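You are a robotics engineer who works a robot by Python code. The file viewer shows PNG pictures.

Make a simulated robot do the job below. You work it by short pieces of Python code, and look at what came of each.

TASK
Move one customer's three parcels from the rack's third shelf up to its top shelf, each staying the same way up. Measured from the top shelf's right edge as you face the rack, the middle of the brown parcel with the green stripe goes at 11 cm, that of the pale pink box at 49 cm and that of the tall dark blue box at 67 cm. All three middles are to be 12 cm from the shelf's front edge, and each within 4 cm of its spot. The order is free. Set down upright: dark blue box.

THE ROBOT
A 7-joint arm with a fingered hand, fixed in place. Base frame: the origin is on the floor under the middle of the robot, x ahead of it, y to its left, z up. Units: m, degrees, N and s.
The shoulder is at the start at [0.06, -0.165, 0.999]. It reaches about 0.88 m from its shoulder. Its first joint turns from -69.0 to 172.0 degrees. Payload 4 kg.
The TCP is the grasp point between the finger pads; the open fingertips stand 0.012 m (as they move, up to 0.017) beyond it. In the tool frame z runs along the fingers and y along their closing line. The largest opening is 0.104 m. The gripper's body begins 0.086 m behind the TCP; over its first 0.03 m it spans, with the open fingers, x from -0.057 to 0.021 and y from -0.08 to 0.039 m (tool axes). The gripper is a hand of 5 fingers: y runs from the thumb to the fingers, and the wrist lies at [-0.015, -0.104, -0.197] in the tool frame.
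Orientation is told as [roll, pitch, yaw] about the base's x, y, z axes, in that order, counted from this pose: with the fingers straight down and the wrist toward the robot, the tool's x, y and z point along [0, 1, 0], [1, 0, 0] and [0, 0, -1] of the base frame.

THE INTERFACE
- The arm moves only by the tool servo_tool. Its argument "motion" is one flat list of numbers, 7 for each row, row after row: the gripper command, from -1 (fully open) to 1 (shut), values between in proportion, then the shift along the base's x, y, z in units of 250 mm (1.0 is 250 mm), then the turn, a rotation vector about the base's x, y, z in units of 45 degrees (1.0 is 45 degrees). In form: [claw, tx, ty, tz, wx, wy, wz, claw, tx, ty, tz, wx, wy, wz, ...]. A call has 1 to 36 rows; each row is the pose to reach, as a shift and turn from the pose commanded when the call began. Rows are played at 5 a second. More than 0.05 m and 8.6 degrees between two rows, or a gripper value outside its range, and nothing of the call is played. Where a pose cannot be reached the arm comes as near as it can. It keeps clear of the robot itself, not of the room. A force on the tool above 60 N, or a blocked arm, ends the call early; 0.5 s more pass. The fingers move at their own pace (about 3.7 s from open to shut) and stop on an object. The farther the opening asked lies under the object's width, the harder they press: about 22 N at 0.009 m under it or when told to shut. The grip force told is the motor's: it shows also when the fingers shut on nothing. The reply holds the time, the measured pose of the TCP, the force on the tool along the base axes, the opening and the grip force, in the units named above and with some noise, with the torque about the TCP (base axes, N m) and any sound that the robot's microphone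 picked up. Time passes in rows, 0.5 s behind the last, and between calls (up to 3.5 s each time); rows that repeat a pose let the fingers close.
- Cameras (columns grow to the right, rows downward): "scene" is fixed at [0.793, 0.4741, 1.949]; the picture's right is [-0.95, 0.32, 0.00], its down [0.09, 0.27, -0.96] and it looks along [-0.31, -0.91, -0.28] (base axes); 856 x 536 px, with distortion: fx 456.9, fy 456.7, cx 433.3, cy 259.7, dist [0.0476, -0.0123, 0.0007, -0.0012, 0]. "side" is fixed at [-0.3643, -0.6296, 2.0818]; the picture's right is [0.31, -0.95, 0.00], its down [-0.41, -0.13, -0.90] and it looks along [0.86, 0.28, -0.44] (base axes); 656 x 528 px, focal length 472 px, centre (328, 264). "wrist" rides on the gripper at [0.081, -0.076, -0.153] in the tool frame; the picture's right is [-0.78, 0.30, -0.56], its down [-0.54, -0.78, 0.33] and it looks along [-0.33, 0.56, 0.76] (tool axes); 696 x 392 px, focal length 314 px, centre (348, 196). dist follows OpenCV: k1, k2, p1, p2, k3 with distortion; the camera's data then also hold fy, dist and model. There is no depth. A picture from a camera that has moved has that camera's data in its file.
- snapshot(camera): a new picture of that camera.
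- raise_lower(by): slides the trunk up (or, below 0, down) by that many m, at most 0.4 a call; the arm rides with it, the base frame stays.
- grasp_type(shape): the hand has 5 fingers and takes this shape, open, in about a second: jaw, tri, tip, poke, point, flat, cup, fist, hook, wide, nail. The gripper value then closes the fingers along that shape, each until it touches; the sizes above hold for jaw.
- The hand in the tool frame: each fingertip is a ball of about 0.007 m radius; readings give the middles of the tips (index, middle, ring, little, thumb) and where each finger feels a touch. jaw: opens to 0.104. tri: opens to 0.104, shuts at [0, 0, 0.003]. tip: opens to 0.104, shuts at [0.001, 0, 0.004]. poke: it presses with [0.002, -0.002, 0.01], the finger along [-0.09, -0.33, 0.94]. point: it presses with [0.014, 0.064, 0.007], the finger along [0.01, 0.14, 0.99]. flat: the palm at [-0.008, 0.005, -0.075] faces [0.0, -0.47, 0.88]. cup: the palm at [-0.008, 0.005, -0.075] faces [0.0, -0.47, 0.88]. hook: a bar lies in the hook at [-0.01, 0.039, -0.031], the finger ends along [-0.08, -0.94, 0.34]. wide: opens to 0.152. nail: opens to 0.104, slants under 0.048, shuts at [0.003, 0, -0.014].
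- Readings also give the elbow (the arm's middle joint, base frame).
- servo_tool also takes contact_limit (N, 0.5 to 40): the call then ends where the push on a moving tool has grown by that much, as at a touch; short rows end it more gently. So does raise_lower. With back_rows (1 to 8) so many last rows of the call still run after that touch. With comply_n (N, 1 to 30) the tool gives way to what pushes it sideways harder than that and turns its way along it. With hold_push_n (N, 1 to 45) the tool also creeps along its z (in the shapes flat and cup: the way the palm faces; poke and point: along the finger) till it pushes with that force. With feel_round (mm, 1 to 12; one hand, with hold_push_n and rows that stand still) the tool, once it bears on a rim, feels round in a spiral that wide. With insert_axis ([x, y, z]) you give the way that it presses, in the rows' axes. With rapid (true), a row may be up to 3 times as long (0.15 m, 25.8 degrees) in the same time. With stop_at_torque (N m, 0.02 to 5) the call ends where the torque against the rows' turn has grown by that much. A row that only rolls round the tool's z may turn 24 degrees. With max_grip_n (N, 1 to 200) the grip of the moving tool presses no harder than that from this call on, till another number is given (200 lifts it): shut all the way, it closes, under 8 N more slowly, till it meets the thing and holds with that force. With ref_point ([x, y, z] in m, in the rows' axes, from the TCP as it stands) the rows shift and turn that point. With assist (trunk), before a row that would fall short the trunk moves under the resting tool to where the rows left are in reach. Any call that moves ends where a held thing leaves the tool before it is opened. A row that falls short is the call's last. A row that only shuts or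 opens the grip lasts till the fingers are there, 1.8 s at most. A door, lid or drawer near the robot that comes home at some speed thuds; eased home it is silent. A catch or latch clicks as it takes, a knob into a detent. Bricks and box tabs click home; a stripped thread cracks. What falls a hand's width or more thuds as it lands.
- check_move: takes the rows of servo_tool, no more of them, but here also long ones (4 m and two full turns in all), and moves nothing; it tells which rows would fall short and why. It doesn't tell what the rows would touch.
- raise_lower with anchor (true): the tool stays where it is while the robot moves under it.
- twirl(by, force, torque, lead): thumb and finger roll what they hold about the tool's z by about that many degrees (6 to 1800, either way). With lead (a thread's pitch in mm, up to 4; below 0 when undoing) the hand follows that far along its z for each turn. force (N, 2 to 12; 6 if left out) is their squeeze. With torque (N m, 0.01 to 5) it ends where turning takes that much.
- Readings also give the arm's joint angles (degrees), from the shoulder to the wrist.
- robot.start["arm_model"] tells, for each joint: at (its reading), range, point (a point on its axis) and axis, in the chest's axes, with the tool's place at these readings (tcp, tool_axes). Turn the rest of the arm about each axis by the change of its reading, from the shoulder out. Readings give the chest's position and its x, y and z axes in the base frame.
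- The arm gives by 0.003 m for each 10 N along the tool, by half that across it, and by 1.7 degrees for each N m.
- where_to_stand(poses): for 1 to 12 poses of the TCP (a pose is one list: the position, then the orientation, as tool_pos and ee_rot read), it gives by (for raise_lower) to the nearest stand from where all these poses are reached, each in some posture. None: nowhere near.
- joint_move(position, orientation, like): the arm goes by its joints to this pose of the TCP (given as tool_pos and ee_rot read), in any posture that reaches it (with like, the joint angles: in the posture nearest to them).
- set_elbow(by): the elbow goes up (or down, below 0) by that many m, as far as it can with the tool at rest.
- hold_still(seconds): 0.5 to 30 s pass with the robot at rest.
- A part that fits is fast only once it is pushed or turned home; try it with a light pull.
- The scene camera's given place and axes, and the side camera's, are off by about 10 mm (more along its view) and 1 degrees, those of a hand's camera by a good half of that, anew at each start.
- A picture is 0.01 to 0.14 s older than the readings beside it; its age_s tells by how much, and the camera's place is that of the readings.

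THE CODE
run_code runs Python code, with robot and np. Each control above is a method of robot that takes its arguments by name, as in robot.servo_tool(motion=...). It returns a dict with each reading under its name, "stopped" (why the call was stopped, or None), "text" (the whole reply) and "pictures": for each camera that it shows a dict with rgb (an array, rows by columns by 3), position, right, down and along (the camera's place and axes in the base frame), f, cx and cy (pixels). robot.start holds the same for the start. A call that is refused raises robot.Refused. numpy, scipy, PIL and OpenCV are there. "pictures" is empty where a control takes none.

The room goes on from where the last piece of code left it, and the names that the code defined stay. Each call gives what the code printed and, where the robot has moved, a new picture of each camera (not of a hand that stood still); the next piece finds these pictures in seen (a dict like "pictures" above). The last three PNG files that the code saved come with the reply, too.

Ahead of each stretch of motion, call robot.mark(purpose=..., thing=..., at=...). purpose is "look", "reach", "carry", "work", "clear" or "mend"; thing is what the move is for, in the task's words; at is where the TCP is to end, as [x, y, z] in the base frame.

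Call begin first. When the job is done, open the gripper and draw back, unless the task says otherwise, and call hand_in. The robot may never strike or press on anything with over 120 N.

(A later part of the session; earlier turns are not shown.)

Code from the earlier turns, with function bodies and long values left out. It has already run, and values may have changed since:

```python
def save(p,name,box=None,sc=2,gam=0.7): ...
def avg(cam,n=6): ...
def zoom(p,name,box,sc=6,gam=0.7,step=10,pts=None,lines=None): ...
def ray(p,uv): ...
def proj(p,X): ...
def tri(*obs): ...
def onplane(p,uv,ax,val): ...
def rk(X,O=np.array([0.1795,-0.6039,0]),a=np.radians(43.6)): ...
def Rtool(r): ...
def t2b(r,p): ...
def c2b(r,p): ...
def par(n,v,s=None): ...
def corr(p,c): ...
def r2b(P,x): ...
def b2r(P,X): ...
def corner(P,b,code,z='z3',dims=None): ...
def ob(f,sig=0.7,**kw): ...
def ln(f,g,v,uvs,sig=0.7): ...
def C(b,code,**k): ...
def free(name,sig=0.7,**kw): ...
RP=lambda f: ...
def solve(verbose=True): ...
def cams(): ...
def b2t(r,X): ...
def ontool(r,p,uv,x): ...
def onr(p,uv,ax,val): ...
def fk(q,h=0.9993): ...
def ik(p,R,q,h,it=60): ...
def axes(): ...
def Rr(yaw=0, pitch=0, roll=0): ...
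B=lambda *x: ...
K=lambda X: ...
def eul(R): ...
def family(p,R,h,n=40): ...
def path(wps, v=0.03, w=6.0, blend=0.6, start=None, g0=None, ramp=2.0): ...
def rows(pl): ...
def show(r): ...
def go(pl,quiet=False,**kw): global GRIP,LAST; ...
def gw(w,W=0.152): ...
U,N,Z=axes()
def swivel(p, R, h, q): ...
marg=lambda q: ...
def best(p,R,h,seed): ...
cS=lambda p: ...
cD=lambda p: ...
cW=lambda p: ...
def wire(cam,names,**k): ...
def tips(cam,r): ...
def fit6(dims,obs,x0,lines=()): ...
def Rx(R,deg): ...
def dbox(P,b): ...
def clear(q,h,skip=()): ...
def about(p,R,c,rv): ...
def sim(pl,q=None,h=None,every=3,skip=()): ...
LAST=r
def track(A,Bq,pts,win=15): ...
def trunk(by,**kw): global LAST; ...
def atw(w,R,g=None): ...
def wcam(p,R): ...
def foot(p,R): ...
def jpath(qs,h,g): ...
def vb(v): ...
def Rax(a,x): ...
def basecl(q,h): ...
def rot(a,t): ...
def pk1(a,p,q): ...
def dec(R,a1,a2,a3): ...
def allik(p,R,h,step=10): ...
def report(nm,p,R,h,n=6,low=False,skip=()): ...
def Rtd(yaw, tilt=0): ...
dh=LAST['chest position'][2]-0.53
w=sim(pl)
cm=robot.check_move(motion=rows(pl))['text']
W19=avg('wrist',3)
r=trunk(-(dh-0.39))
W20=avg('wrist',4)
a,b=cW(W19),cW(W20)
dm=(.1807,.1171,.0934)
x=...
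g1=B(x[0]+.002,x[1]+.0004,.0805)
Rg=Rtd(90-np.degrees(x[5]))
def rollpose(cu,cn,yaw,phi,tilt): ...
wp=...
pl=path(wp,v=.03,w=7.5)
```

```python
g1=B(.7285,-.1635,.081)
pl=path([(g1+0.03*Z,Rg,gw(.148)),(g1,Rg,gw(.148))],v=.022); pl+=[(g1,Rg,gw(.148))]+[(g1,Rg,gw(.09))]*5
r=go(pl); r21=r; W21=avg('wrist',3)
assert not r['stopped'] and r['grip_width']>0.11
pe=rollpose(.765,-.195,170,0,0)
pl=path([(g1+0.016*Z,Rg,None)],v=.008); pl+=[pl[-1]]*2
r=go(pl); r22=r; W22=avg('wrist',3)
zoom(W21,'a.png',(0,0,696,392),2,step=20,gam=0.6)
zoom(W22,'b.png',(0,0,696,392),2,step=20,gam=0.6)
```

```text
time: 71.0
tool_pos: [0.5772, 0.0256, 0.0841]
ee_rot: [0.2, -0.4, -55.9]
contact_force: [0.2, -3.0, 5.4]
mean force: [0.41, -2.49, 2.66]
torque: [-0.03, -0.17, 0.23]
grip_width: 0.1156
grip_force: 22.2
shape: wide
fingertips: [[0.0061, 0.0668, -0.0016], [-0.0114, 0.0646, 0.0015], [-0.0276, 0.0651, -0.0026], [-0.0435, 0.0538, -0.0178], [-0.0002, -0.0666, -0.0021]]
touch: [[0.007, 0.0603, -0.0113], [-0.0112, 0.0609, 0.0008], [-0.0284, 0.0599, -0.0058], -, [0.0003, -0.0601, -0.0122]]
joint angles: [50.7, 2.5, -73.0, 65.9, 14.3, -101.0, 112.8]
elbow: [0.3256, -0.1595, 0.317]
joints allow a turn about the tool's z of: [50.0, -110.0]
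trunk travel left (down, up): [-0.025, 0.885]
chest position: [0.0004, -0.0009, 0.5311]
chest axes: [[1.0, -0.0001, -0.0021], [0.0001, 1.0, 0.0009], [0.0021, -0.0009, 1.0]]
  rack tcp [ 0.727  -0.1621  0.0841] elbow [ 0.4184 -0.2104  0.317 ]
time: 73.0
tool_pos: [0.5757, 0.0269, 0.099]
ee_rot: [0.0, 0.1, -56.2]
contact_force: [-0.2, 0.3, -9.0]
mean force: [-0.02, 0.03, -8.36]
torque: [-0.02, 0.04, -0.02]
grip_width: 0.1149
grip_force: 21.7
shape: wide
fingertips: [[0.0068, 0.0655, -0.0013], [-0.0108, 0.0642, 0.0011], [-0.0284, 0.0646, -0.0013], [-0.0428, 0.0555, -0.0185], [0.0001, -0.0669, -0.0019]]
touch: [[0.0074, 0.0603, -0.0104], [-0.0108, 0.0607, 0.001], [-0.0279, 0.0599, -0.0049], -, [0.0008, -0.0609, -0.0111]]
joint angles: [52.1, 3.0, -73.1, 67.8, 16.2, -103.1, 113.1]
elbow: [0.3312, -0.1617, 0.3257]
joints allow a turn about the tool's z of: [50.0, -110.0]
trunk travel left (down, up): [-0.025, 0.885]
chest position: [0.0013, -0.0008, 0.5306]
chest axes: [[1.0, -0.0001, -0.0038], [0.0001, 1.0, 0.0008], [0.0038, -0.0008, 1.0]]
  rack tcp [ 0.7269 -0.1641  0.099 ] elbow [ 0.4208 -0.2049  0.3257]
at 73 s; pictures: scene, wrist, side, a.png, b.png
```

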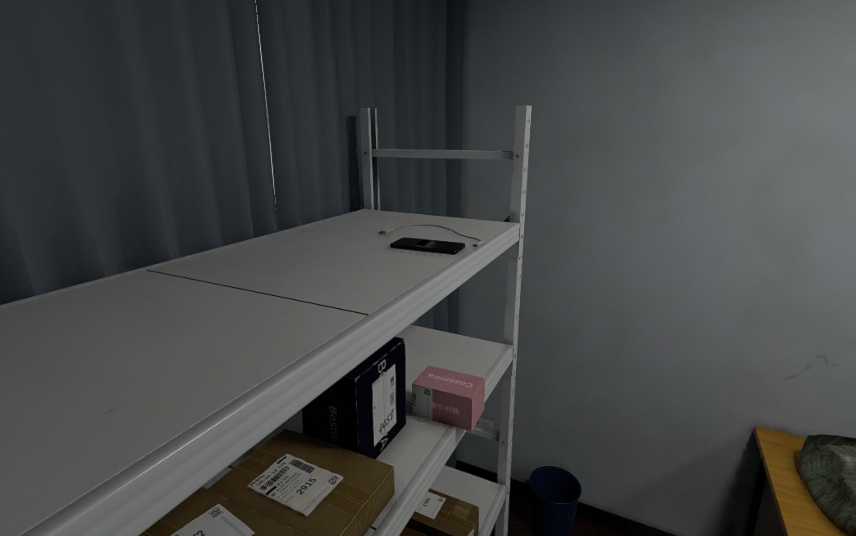

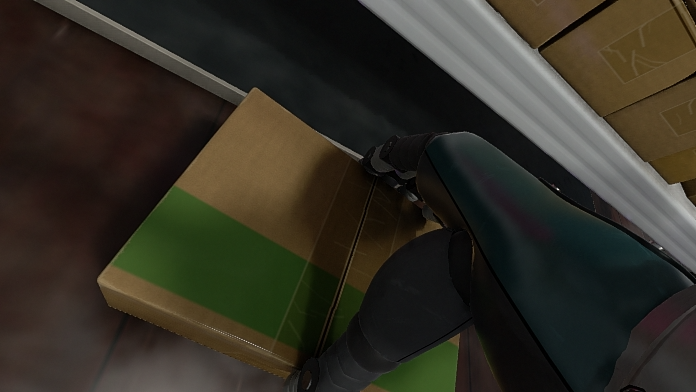

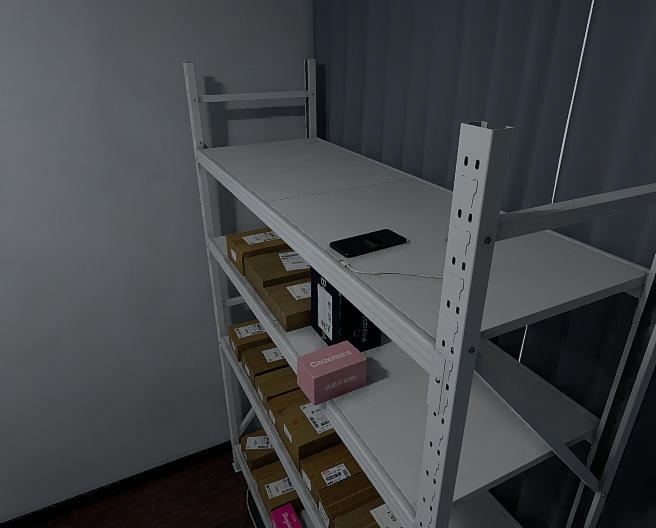

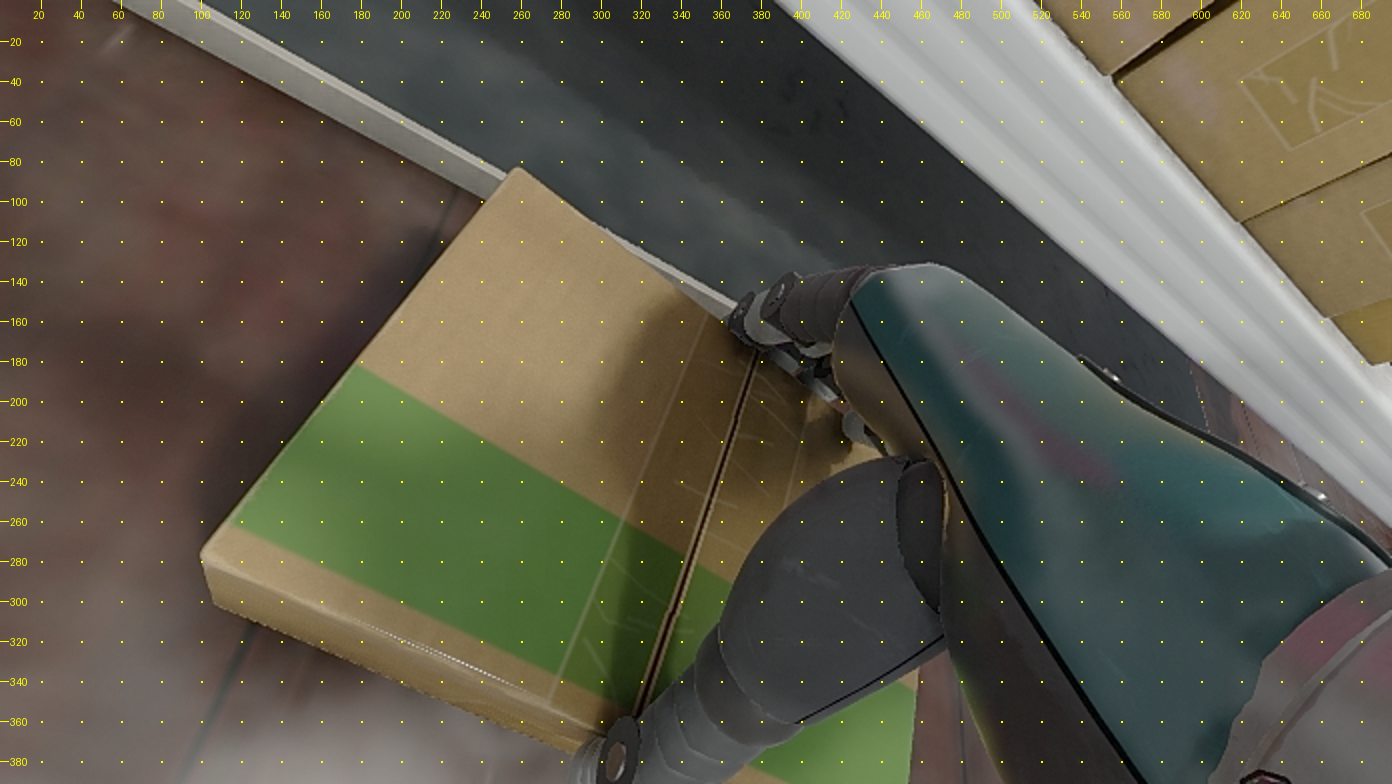

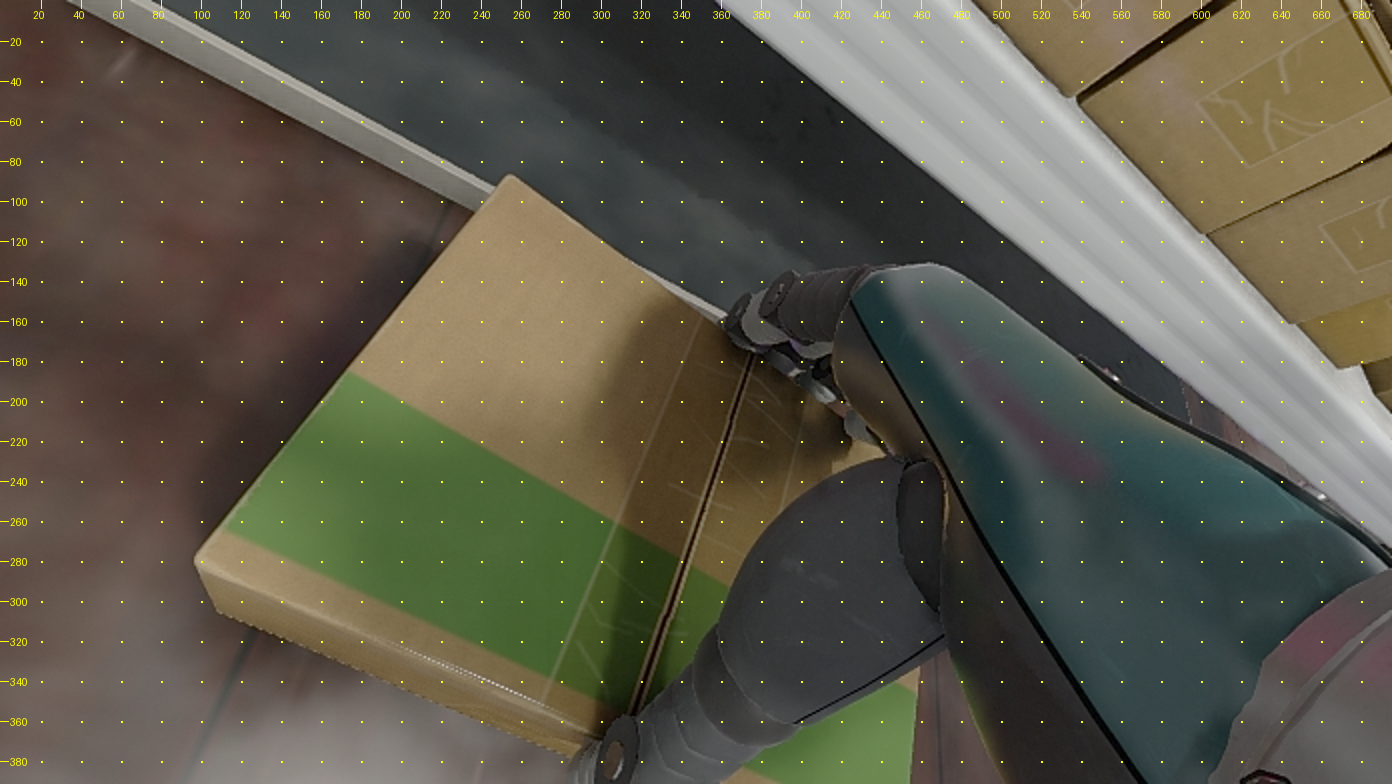

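```python
def rollpose(cu,cn,yaw,phi,tilt):
    yv=Rtd(yaw)[:,1]; piv=B(cu,cn,-0.001)-.060*yv; f=np.radians(phi)
    return piv+yv*(.060*np.cos(f)-.084*np.sin(f))+Z*(.060*np.sin(f)+.084*np.cos(f)),Rtd(yaw,tilt),None
wp=[(B(.735,-.19,.097),Rtd(105),None),(B(.76,-.195,.094),Rtd(162),None)]+[rollpose(.765,-.195,170,f,f*63/66) for f in(0,15,30,45)]
pl=path(wp,v=.016,w=6.5,blend=.4); pl2=path([rollpose(.765,-.195,170,f,f*63/66) for f in(56,65)],v=.012,w=5,start=pl[-1][:2])
print(len(pl),len(pl2)); cm=robot.check_move(motion=rows(pl+pl2))['text']; print(cm)
assert cm.startswith('every')
r=go(pl); r23=r
```

```text
23 6
every row is in reach
fingertips at the last pose, as now bent (base frame): [[0.51, 0.033, 0.148], [0.522, 0.02, 0.146], [0.529, 0.004, 0.147], [0.522, -0.019, 0.147], [0.462, -0.009, 0.032]]
time: 78.0
tool_pos: [0.5153, 0.0295, 0.1044]
ee_rot: [0.2, -43.2, 35.2]
contact_force: [1.7, 1.7, -0.7]
torque: [0.0, -0.09, 0.04]
grip_width: 0.1159
grip_force: 21.7
shape: wide
fingertips: [[0.0068, 0.0655, -0.0013], [-0.0098, 0.0642, 0.0011], [-0.0272, 0.0631, -0.0019], [-0.0428, 0.0555, -0.0185], [-0.0003, -0.0678, -0.003]]
touch: [[0.0078, 0.0589, -0.0096], [-0.01, 0.0592, 0.0012], [-0.0272, 0.0587, -0.0057], -, [0.0013, -0.0626, -0.0117]]
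joint angles: [9.0, 29.2, -46.7, 98.3, -45.1, -9.9, 73.0]
elbow: [0.1227, -0.3178, 0.2311]
joints allow a turn about the tool's z of: [10.0, -280.0]
trunk travel left (down, up): [-0.025, 0.885]
chest position: [0.0024, -0.0013, 0.5298]
chest axes: [[1.0, 0.0001, -0.0014], [-0.0001, 1.0, 0.002], [0.0014, -0.002, 1.0]]
  rack tcp [ 0.6862 -0.2088  0.1044] elbow [ 0.1632 -0.2431  0.2311]
at 78 s; pictures: scene, wrist, side
```

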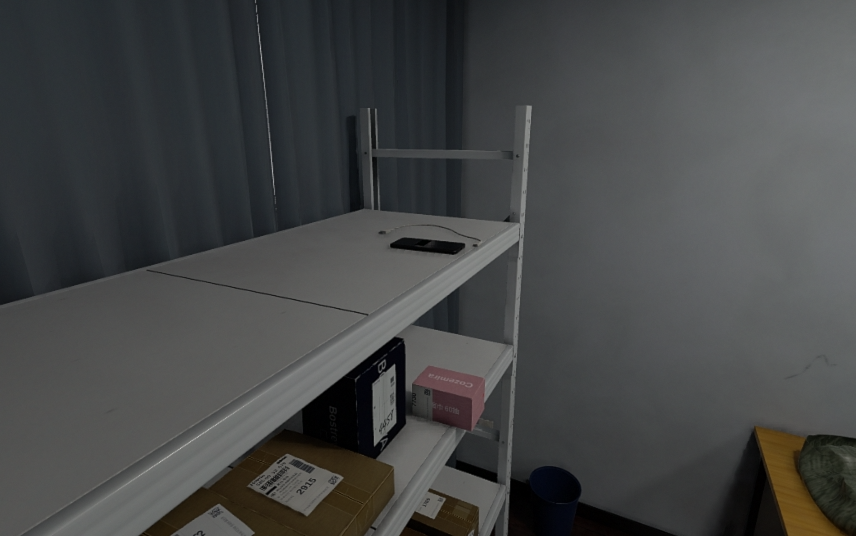

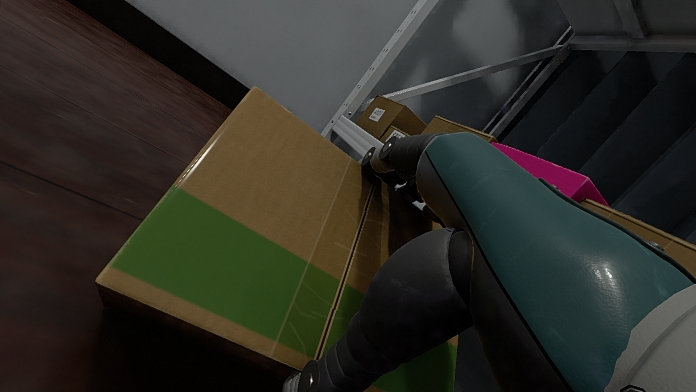

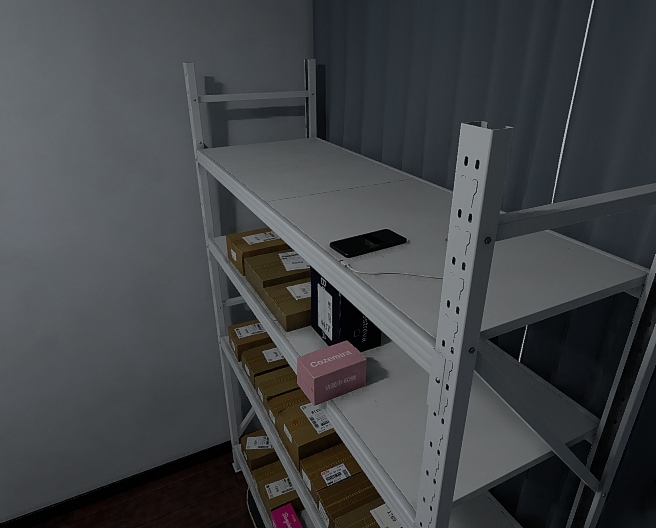

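```python
yv=Rtd(170)[:,1]; c0=B(.765,-.195,0)
F=lambda y,z,t,g:(c0+yv*y+Z*z,Rtd(170,t),g)
pl=path([rollpose(.765,-.195,170,f,f*63/66) for f in(56,65)],v=.012,w=5)
pa,Ra,_=pl[-1]
pl+=[(pa,Ra,gw(.125))]
pl+=path([(pa-0.022*yv,Ra,gw(.15))],v=.006,start=(pa,Ra),g0=gw(.135))
pl3=path([F(-.138,.128,35,gw(.14)),F(-.115,.15,9,gw(.135))],v=.02,w=7,start=pl[-1][:2],g0=gw(.15))
cm=robot.check_move(motion=rows(pl+pl3))['text']; print(len(pl),len(pl3),cm)
assert cm.startswith('every')
r=go(pl); r24=r
```

```text
13 10 every row is in reach
fingertips at the last pose, as now bent (base frame): [[0.534, 0.051, 0.162], [0.543, 0.036, 0.16], [0.552, 0.022, 0.163], [0.553, 0.003, 0.177], [0.431, -0.031, 0.143]]
time: 82.6
tool_pos: [0.4703, -0.0001, 0.0913]
ee_rot: [-0.1, -62.2, 35.3]
contact_force: [0.3, 0.3, -0.2]
torque: [0.0, 0.01, 0.01]
grip_width: 0.1508
grip_force: 0.1
shape: wide
fingertips: [[0.0058, 0.0818, -0.0142], [-0.0116, 0.0822, -0.0126], [-0.0274, 0.0831, -0.0162], [-0.0462, 0.0774, -0.0361], [-0.0001, -0.0837, -0.015]]
joint angles: [23.5, 39.9, -82.9, 88.8, -108.6, -50.2, 149.0]
elbow: [0.1714, -0.3672, 0.2794]
joints allow a turn about the tool's z of: [30.0, -240.0]
trunk travel left (down, up): [-0.025, 0.885]
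chest position: [0.0024, -0.0015, 0.5298]
chest axes: [[1.0, 0.0, -0.0015], [0.0, 1.0, 0.0024], [0.0015, -0.0024, 1.0]]
  rack tcp [ 0.6335 -0.2199  0.0913] elbow [ 0.1624 -0.1737  0.2794]
at 83 s; pictures: scene, wrist, side
```

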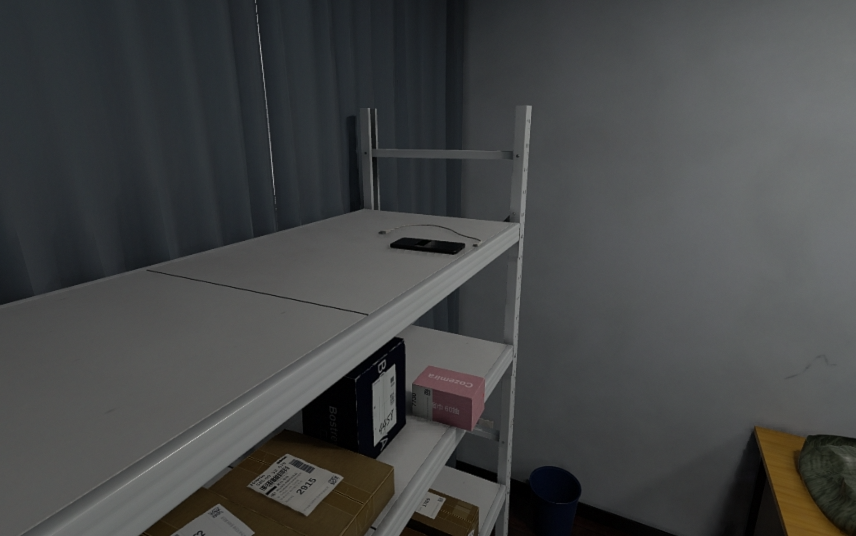

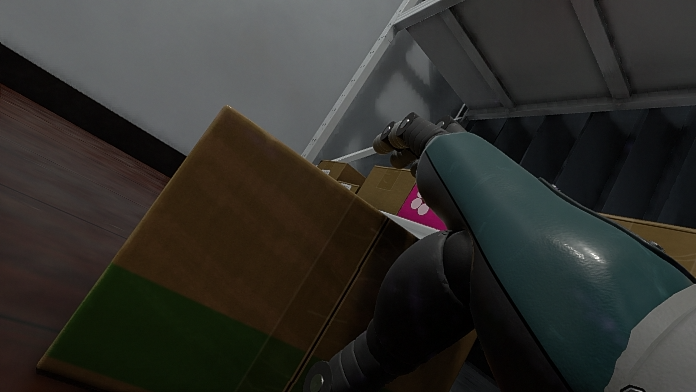

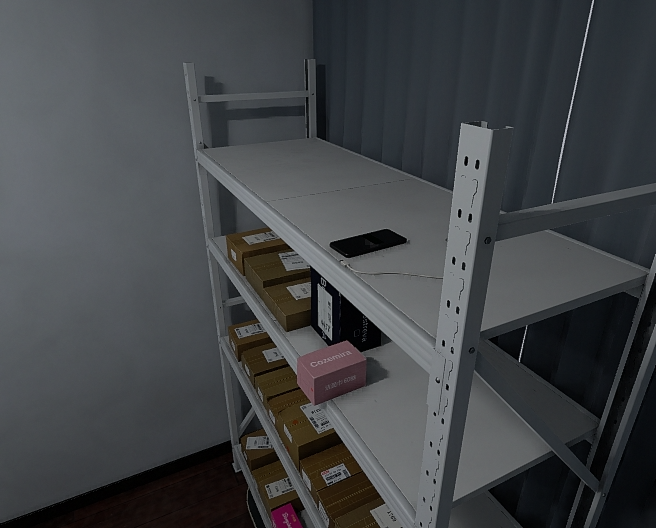

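```python
W24=avg('wrist',3); c=cW(W24)
for uv,z in[((226,105),.12),((37,364),0)]:
    X=onplane(c,uv,2,z); print((X-c0)@yv,(X-c0)@Rtd(170)[:,0])
pl3=path([F(-.138,.128,35,gw(.14)),F(-.115,.15,9,gw(.13))],v=.02,w=7)
r=go(pl3); r25=r; W25=avg('wrist',4)
zoom(W24,'a.png',(0,0,696,392),2.4,step=20,gam=0.55)
zoom(W25,'b.png',(0,0,696,392),2.4,step=20,gam=0.55)
```

```text
-0.1627715789074147 0.0929776039376379
-0.15409178465703374 0.09453025935774059
time: 85.1
tool_pos: [0.4868, 0.008, 0.1498]
ee_rot: [0.1, -8.8, 35.3]
contact_force: [-0.4, 0.6, 0.1]
torque: [0.03, -0.02, 0.0]
grip_width: 0.1311
grip_force: 0.0
shape: wide
fingertips: [[0.0048, 0.0699, -0.0044], [-0.0106, 0.0724, -0.0056], [-0.0268, 0.0727, -0.0095], [-0.0422, 0.0694, -0.028], [-0.0002, -0.0691, -0.004]]
joint angles: [65.6, 41.9, -98.5, 114.5, 21.1, -46.8, 63.3]
elbow: [0.3005, -0.3741, 0.4172]
joints allow a turn about the tool's z of: [130.0, -50.0]
trunk travel left (down, up): [-0.025, 0.885]
chest position: [0.0028, -0.0015, 0.5294]
chest axes: [[1.0, 0.0, -0.0023], [0.0, 1.0, 0.0022], [0.0023, -0.0022, 1.0]]
  rack tcp [ 0.6509 -0.2139  0.1498] elbow [ 0.2484 -0.0772  0.4172]
at 85 s; pictures: scene, wrist, side, a.png, b.png
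```

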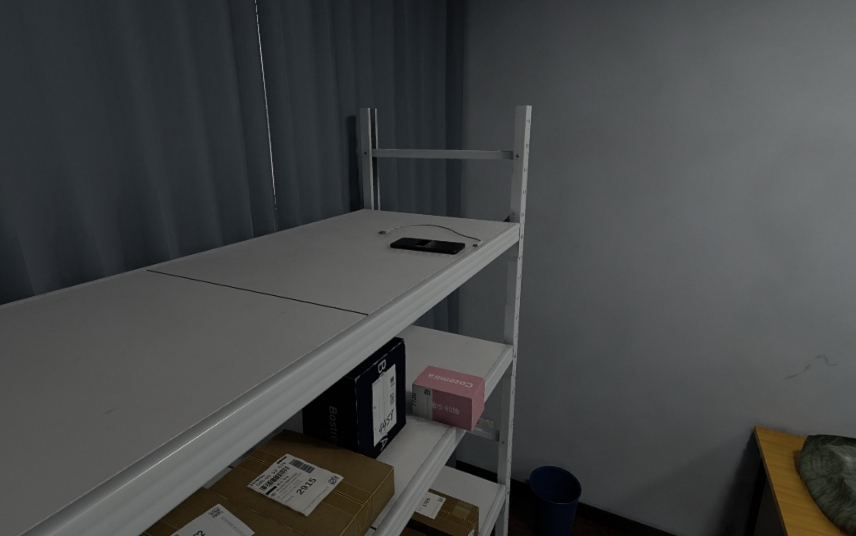

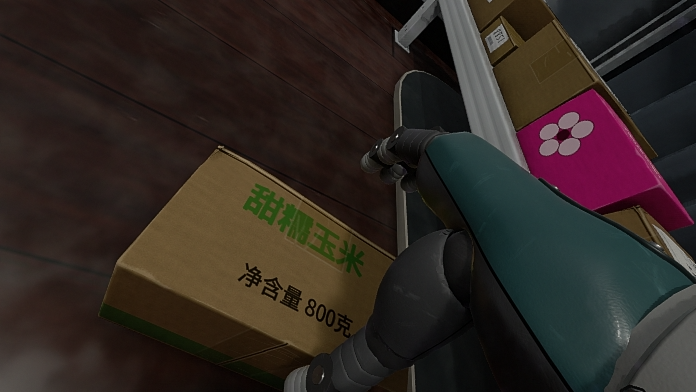

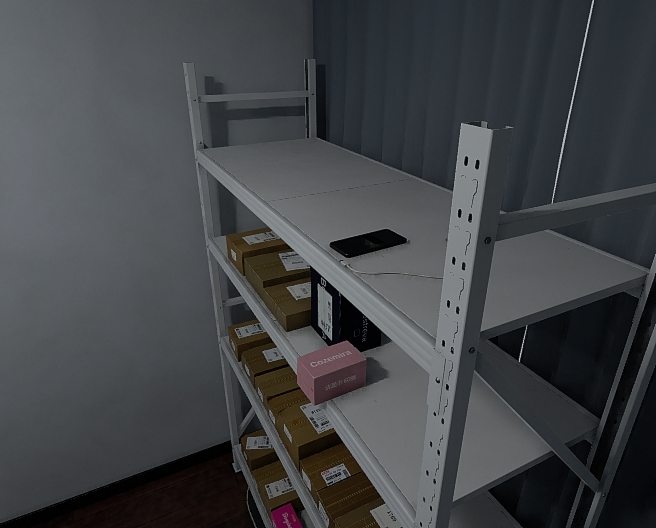

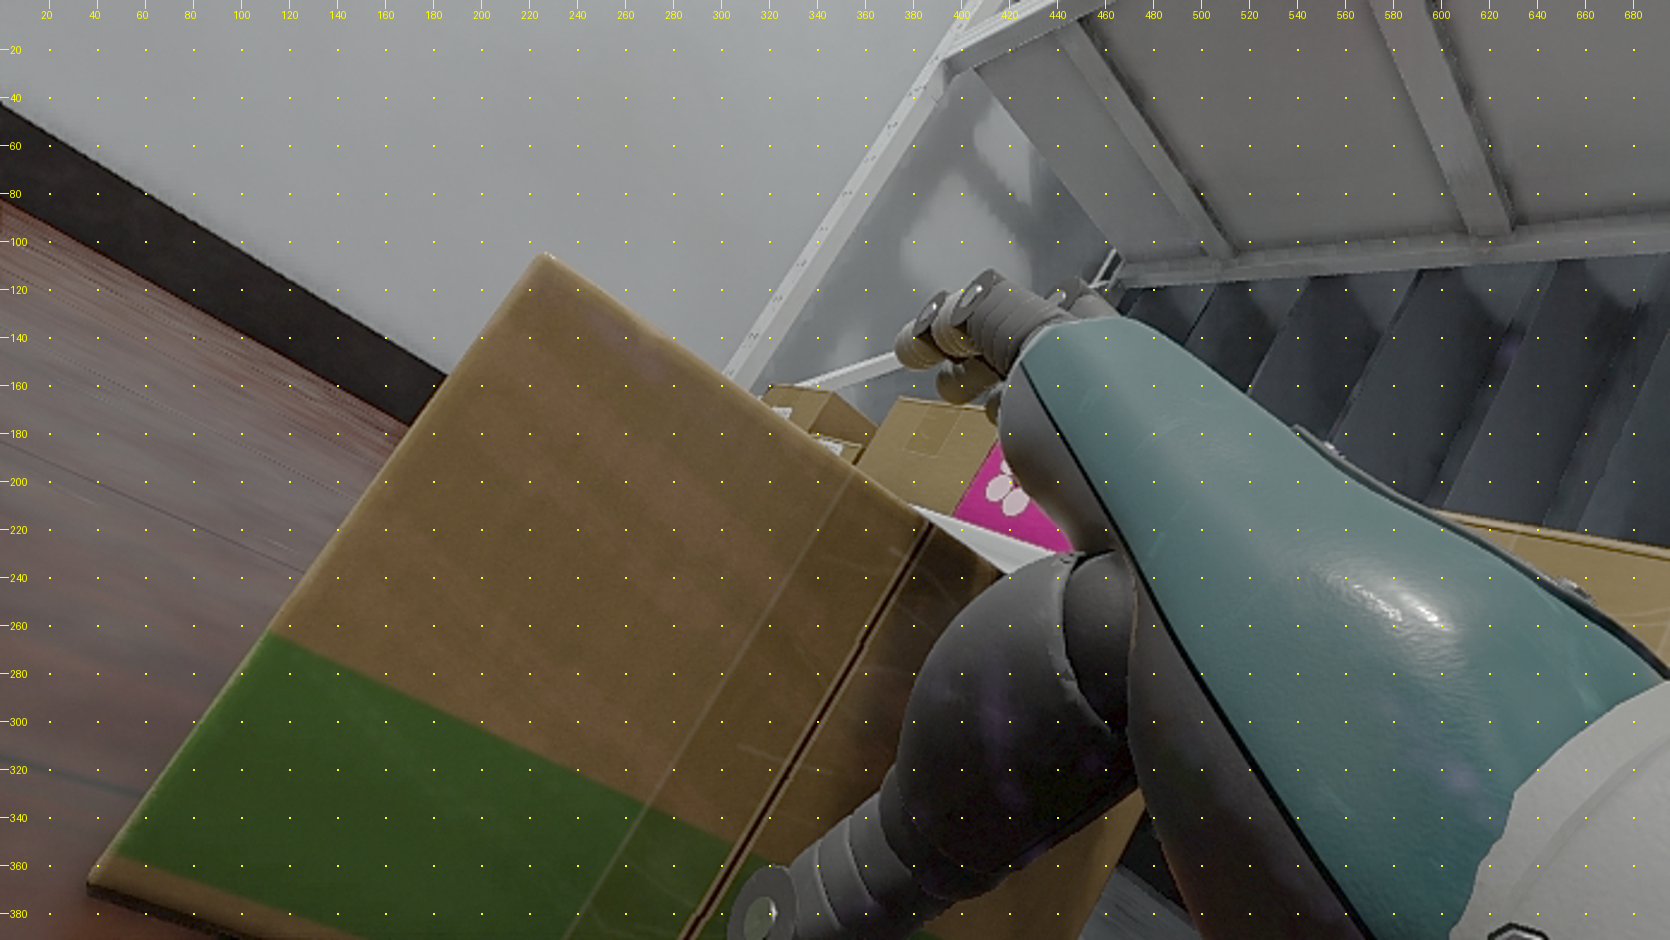

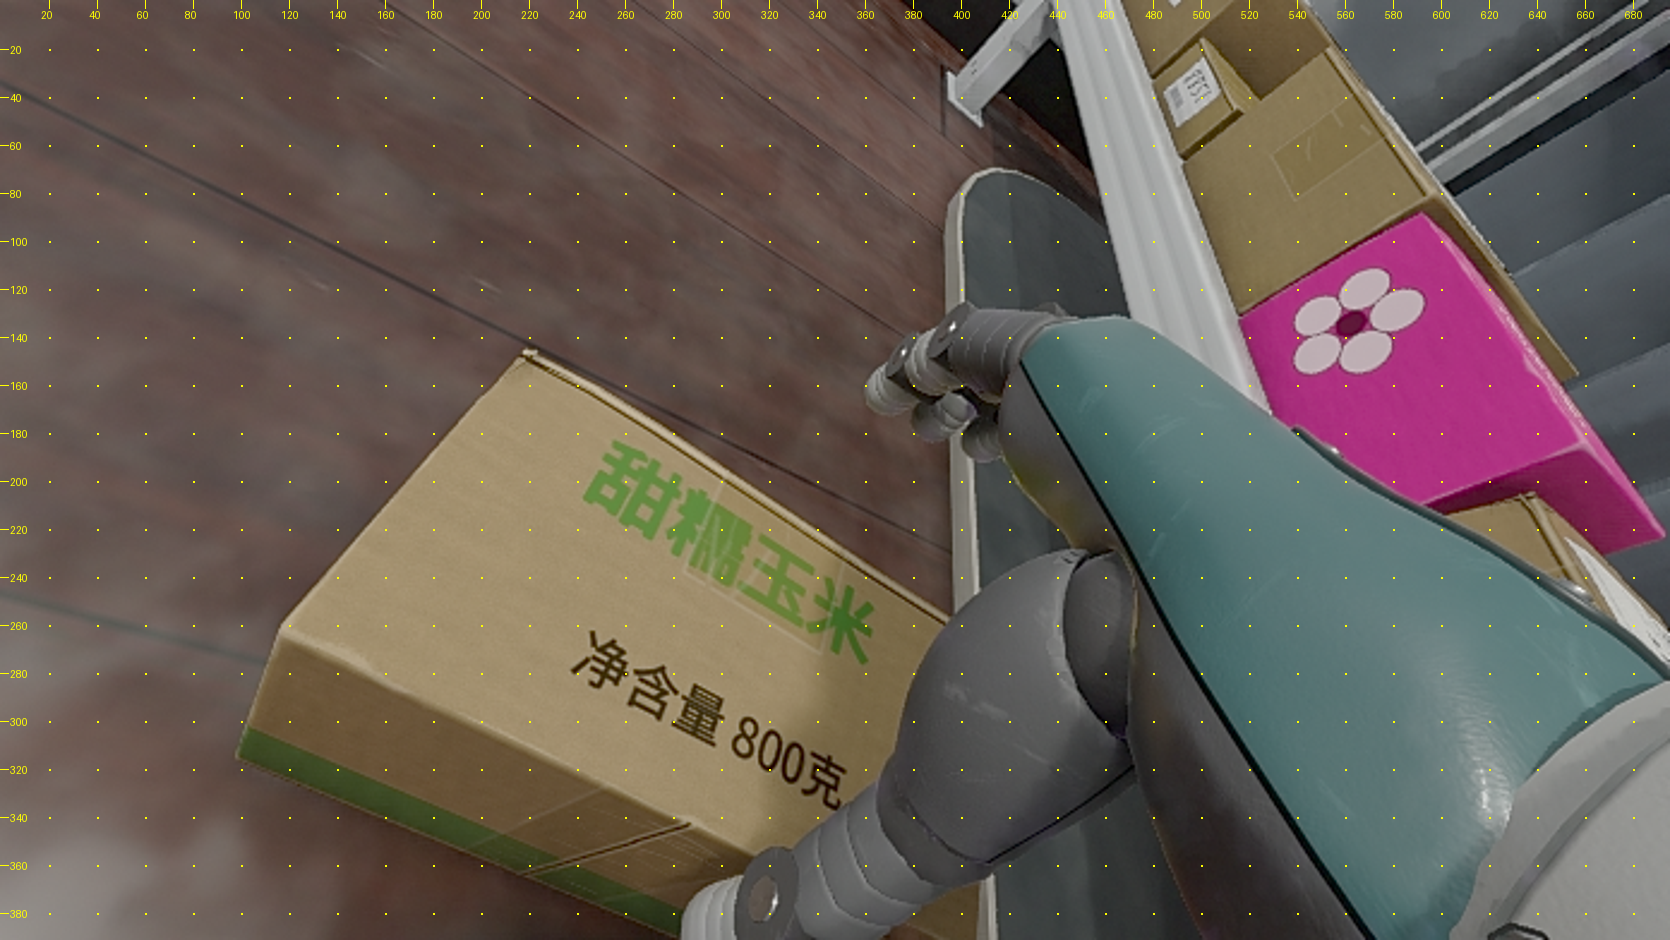

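```python
xv=Rtd(170)[:,0]; L=lambda X:np.array([(X-c0)@yv,(X-c0)@xv,X[2]])
a,b=cW(W24),cW(W25)
for u1,u2 in[((226,104),(115,261)),((35,368),(97.5,315)),((387,217),(287,342.5))]:
    X,e=tri((a,u1),(b,u2));print(L(X),e)
for uv in[(115,261),(219,145),(287,342.5),(396,258)]: print(uv,L(onplane(b,uv,2,.12)))
def Rpd(yaw,up): return Rr(yaw,-up,-90)
print(np.abs(Rpd(80,-83)-Rtd(170,7)).max())
g2=c0+yv*(-.107)+Z*.104
wp=[(g2,Rpd(80,-83),None),(B(.68,-.22,.15),Rpd(80,-65),None),(B(.72,-.23,.22),Rpd(80,-30),None),atw((.53,-.25,.30),Rpd(80,0)),atw((.52,-.25,.53),Rpd(80,30))]
pl=path(wp,v=.04,w=8); q=sim(pl); print(robot.check_move(motion=rows(pl))['text'][:300])
wp+=[atw((.42,-.28,.78),Rpd(60,35)),atw((.22,-.25,.97),Rpd(20,35)),atw((.10,-.24,.98),Rpd(0,35))]
pl=path(wp,v=.05,w=8.6,ramp=1); print(len(pl)); q=sim(pl); print(robot.check_move(motion=rows(pl[-36:]))['text'][:300])
```

```text
[-0.1595  0.0939  0.1209] [array([-0.8, -0.7]), array([1. , 0.3])]
[-0.1602  0.0937  0.0025] [array([-0.1, -0. ]), array([0.1, 0. ])]
[-0.1609  0.0031  0.1208] [array([0.7, 0.2]), array([-0.4, -0.5])]
(115, 261) [-0.1593  0.0944  0.12  ]
(219, 145) [-0.0701  0.0903  0.12  ]
(287, 342.5) [-0.1608  0.0024  0.12  ]
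(396, 258) [-0.069  -0.0661  0.12  ]
5.551115123125783e-16
0 [ 65.  41. -99. 113.  20. -46.  64.] e0.0000 tcp [ 0.653 -0.215  0.141] elb [ 0.25 -0.08  0.41] (0.101, 'elbow', 'shelf1') (0.152, 'shelf1')
3 [ 54.  41. -92. 111.  -2. -41.  72.] e0.0000 tcp [ 0.676 -0.219  0.14 ] elb [ 0.23 -0.09  0.37] (0.086, 'elbow', 'shelf1') (0.158, 'shelf1')
6 [ 35.  40. -76. 111. -42. -33.  91.] e0.0001 tcp [ 0.702 -0.226  0.189] elb [ 0.19 -0.14  0.31] (0.086, 'elbow', 'shelf1') (0.169, 'shelf1')
9 [ 23.  34. -62. 108. -85. -29. 119.] e0.0000 tcp [ 0.721 -0.23   0.261] elb [ 0.19 -0.18  0.27] (0.11, 'elbow', 'shelf1') (0.188, 'shelf1')
12 [  28.   33.  -60.  111. -101.  -37.  132.] e0.0000 tcp [ 0.725 -0.231  0.378] elb [ 0.21 -0.17  0.27] (0.101, 'elbow', 'shelf1') (0.213, 'shelf1')
15 [  32.   32.  -55.  119. -100.  -38.  130.] e0.0000 tcp [ 0.702 -0.234  0.492] elb [ 0.22 -0.16  0.28] (0.094, 'elbow', 'shelf1') (0.263, 'shelf1')
18 [ 37.  30. -49. 126. -93. -36. 124.] e0.0000 tcp [ 0.671 -0.239  0.605] elb [ 0.25 -0.15  0.3 ] (0.089, 'elbow', 'shelf1') (0.234, 'shelf2')
21 [ 46.  25. -42. 128. -85. -35. 118.] e0.0000 tcp [ 0.642 -0.244  0.709] elb [ 0.3  -0.14  0.32] (0.091, 'elbow', 'shelf1') (0.207, 'shelf2')
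22 [ 47.  25. -42. 128. -84. -35. 117.] e0.0001 tcp [ 0.639 -0.244  0.719] elb [ 0.3  -0.13  0.32] (0.092, 'elbow', 'shelf1') (0.206, 'shelf2')
every row is in reach
fingertips at the last pose, as now bent (base frame): [[0.421, 0.002, 0.778], [0.43, -0.013, 0.779], [0.436, -0.028, 0.778], [0.433, -0.049, 0.765], [0.482, 0.038, 0.658]]
34
0 [ 64.  40. -99. 111.  19. -45.  64.] e0.0000 tcp [ 0.656 -0.215  0.131] elb [ 0.25 -0.08  0.41] (0.098, 'elbow', 'shelf1') (0.152, 'shelf1')
3 [ 49.  42. -88. 112. -13. -39.  77.] e0.0000 tcp [ 0.684 -0.221  0.157] elb [ 0.22 -0.1   0.36] (0.086, 'elbow', 'shelf1') (0.161, 'shelf1')
6 [ 27.  37. -68. 108. -62. -29. 102.] e0.0001 tcp [ 0.713 -0.228  0.21 ] elb [ 0.19 -0.16  0.28] (0.097, 'elbow', 'shelf1') (0.176, 'shelf1')
9 [ 25.  33. -60. 110. -97. -33. 128.] e0.0000 tcp [ 0.724 -0.23   0.334] elb [ 0.2  -0.18  0.27] (0.106, 'elbow', 'shelf1') (0.204, 'shelf1')
12 [  31.   32.  -56.  118. -101.  -38.  131.] e0.0000 tcp [ 0.706 -0.234  0.479] elb [ 0.22 -0.16  0.28] (0.095, 'elbow', 'shelf1') (0.256, 'shelf1')
15 [ 38.  29. -47. 126. -92. -35. 123.] e0.0000 tcp [ 0.666 -0.24   0.622] elb [ 0.26 -0.15  0.3 ] (0.089, 'elbow', 'shelf1') (0.228, 'shelf2')
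18 [ 51.  23. -38. 131. -69. -34. 101.] e0.0000 tcp [ 0.619 -0.244  0.762] elb [ 0.32 -0.13  0.34] (0.097, 'elbow', 'shelf1') (0.207, 'shelf2')
21 [ 76.  28. -35. 132. -36. -48.  75.] e0.0001 tcp [ 0.555 -0.243  0.896] elb [ 0.33 -0.08  0.47] (0.161, 'elbow', 'shelf1') (0.216, 'shelf2')
24 [ 99.  35. -32. 124. -16. -56.  61.] e0.0000 tcp [ 0.472 -0.227  1.012] elb [ 0.29 -0.07  0.59] (0.153, 'fore', 'shelf2') (0.199, 'shelf2')
27 [116.  47. -33. 113.   0. -54.  45.] e0.0000 tcp [ 0.358 -0.19   1.099] elb [ 0.2  -0.08  0.65] (0.112, 'elbow', 'shelf2') (0.156, 'shelf2')
30 [133.  53. -39.  97.  11. -47.  25.] e0.0000 tcp [ 0.237 -0.156  1.169] elb [ 0.14 -0.11  0.69] (0.097, 'elbow', 'shelf2') (0.157, 'shelf2')
33 [143.  61. -43.  91.  20. -42.   6.] e0.0000 tcp [ 0.115 -0.138  1.178] elb [ 0.09 -0.13  0.68] (0.096, 'elbow', 'post') (0.145, 'post')
every row is in reach
fingertips at the last pose, as now bent (base frame): [[0.135, -0.392, 1.234], [0.123, -0.403, 1.235], [0.109, -0.412, 1.234], [0.088, -0.414, 1.22], [0.188, -0.453, 1.12]]
at 85 s; pictures: scene, wrist, side
```

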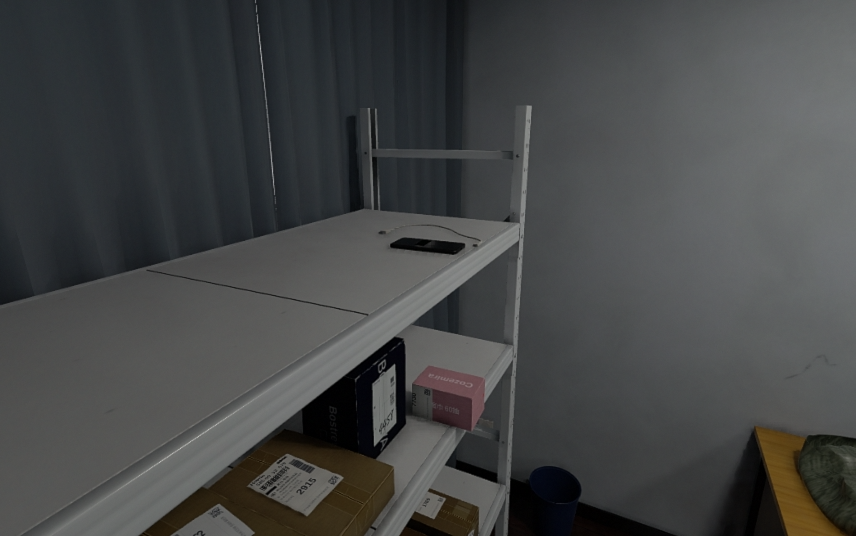

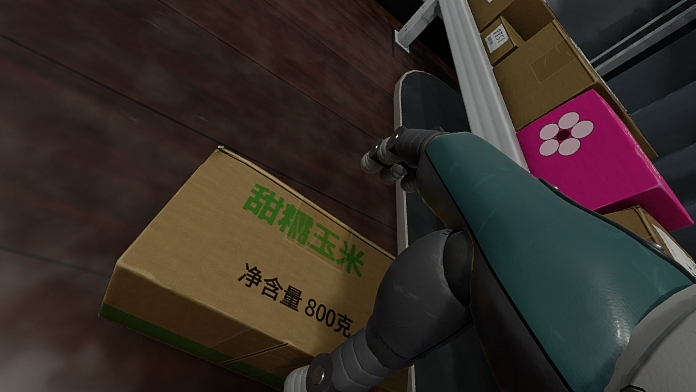

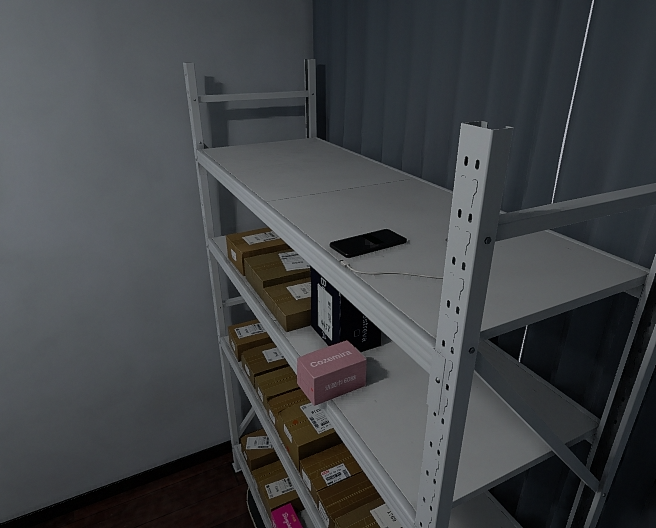

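```python
g2=c0+yv*(-.110)+xv*.003+Z*.1025; R2=Rtd(170,8)
pl=path([(g2+0.02*Z-0.001*yv,R2,gw(.132)),(g2,R2,gw(.132))],v=.018); pl+=[(g2,R2,gw(.132))]+[(g2,R2,gw(.06))]*6
r=go(pl); r26=r; W26=avg('wrist',3)
assert not r['stopped'] and r['grip_width']>0.085
robot.mark(purpose='carry',thing='brown parcel with the green stripe',at=[float(v) for v in B(.11,-.02,1.753)])
pl=path([(g2+0.02*Z,R2,None)],v=.008); pl+=[pl[-1]]*2
r=go(pl); r27=r; W27=avg('wrist',3)
zoom(W27,'b.png',(0,0,696,392),2.4,step=20,gam=0.55)
```

```text
time: 88.8
tool_pos: [0.4885, 0.013, 0.105]
ee_rot: [0.2, -8.3, 35.4]
contact_force: [-2.1, -1.3, 1.3]
mean force: [-0.71, -1.04, 0.62]
torque: [0.01, -0.16, 0.04]
grip_width: 0.0879
grip_force: 22.3
shape: wide
fingertips: [[0.0054, 0.0517, 0.0037], [-0.0105, 0.0507, 0.0035], [-0.027, 0.0509, 0.0013], [-0.0422, 0.0474, -0.0153], [-0.0005, -0.056, 0.0015]]
touch: [[0.0067, 0.0486, -0.0091], [-0.0106, 0.0464, 0.0036], [-0.0272, 0.0458, 0.0002], [-0.0424, 0.0468, -0.0095], [0.0012, -0.0468, -0.0226]]
joint angles: [61.0, 39.0, -99.6, 108.2, 16.0, -43.2, 65.1]
elbow: [0.3012, -0.3622, 0.3933]
joints allow a turn about the tool's z of: [100.0, -50.0]
trunk travel left (down, up): [-0.025, 0.885]
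chest position: [0.0016, -0.0017, 0.5306]
chest axes: [[1.0, 0.0, -0.0021], [0.0, 1.0, 0.0022], [0.0021, -0.0022, 1.0]]
  rack tcp [ 0.6556 -0.2162  0.105 ] elbow [ 0.2573 -0.085   0.3933]
time: 90.3
tool_pos: [0.4889, 0.0137, 0.1237]
ee_rot: [0.3, -8.0, 35.4]
contact_force: [-1.1, -0.2, -8.4]
mean force: [-0.16, 0.07, -8.54]
torque: [-0.01, -0.02, 0.0]
grip_width: 0.0879
grip_force: 21.8
shape: wide
fingertips: [[0.0054, 0.0517, 0.0037], [-0.0105, 0.0507, 0.0035], [-0.027, 0.0509, 0.0013], [-0.043, 0.0474, -0.0142], [-0.0012, -0.0564, 0.0022]]
touch: [[0.0066, 0.0473, -0.0089], [-0.011, 0.0456, 0.0028], [-0.0271, 0.0467, -0.0004], [-0.0435, 0.0466, -0.0092], [0.0009, -0.0472, -0.0233]]
joint angles: [63.2, 39.8, -99.1, 110.5, 19.1, -44.9, 63.9]
elbow: [0.3017, -0.3661, 0.4044]
joints allow a turn about the tool's z of: [130.0, -50.0]
trunk travel left (down, up): [-0.025, 0.885]
chest position: [0.0019, -0.0016, 0.5305]
chest axes: [[1.0, 0.0, -0.0032], [0.0, 1.0, 0.0021], [0.0032, -0.0021, 1.0]]
  rack tcp [ 0.6564 -0.2164  0.1237] elbow [ 0.2549 -0.0819  0.4044]
at 90 s; pictures: scene, wrist, side, b.png
```

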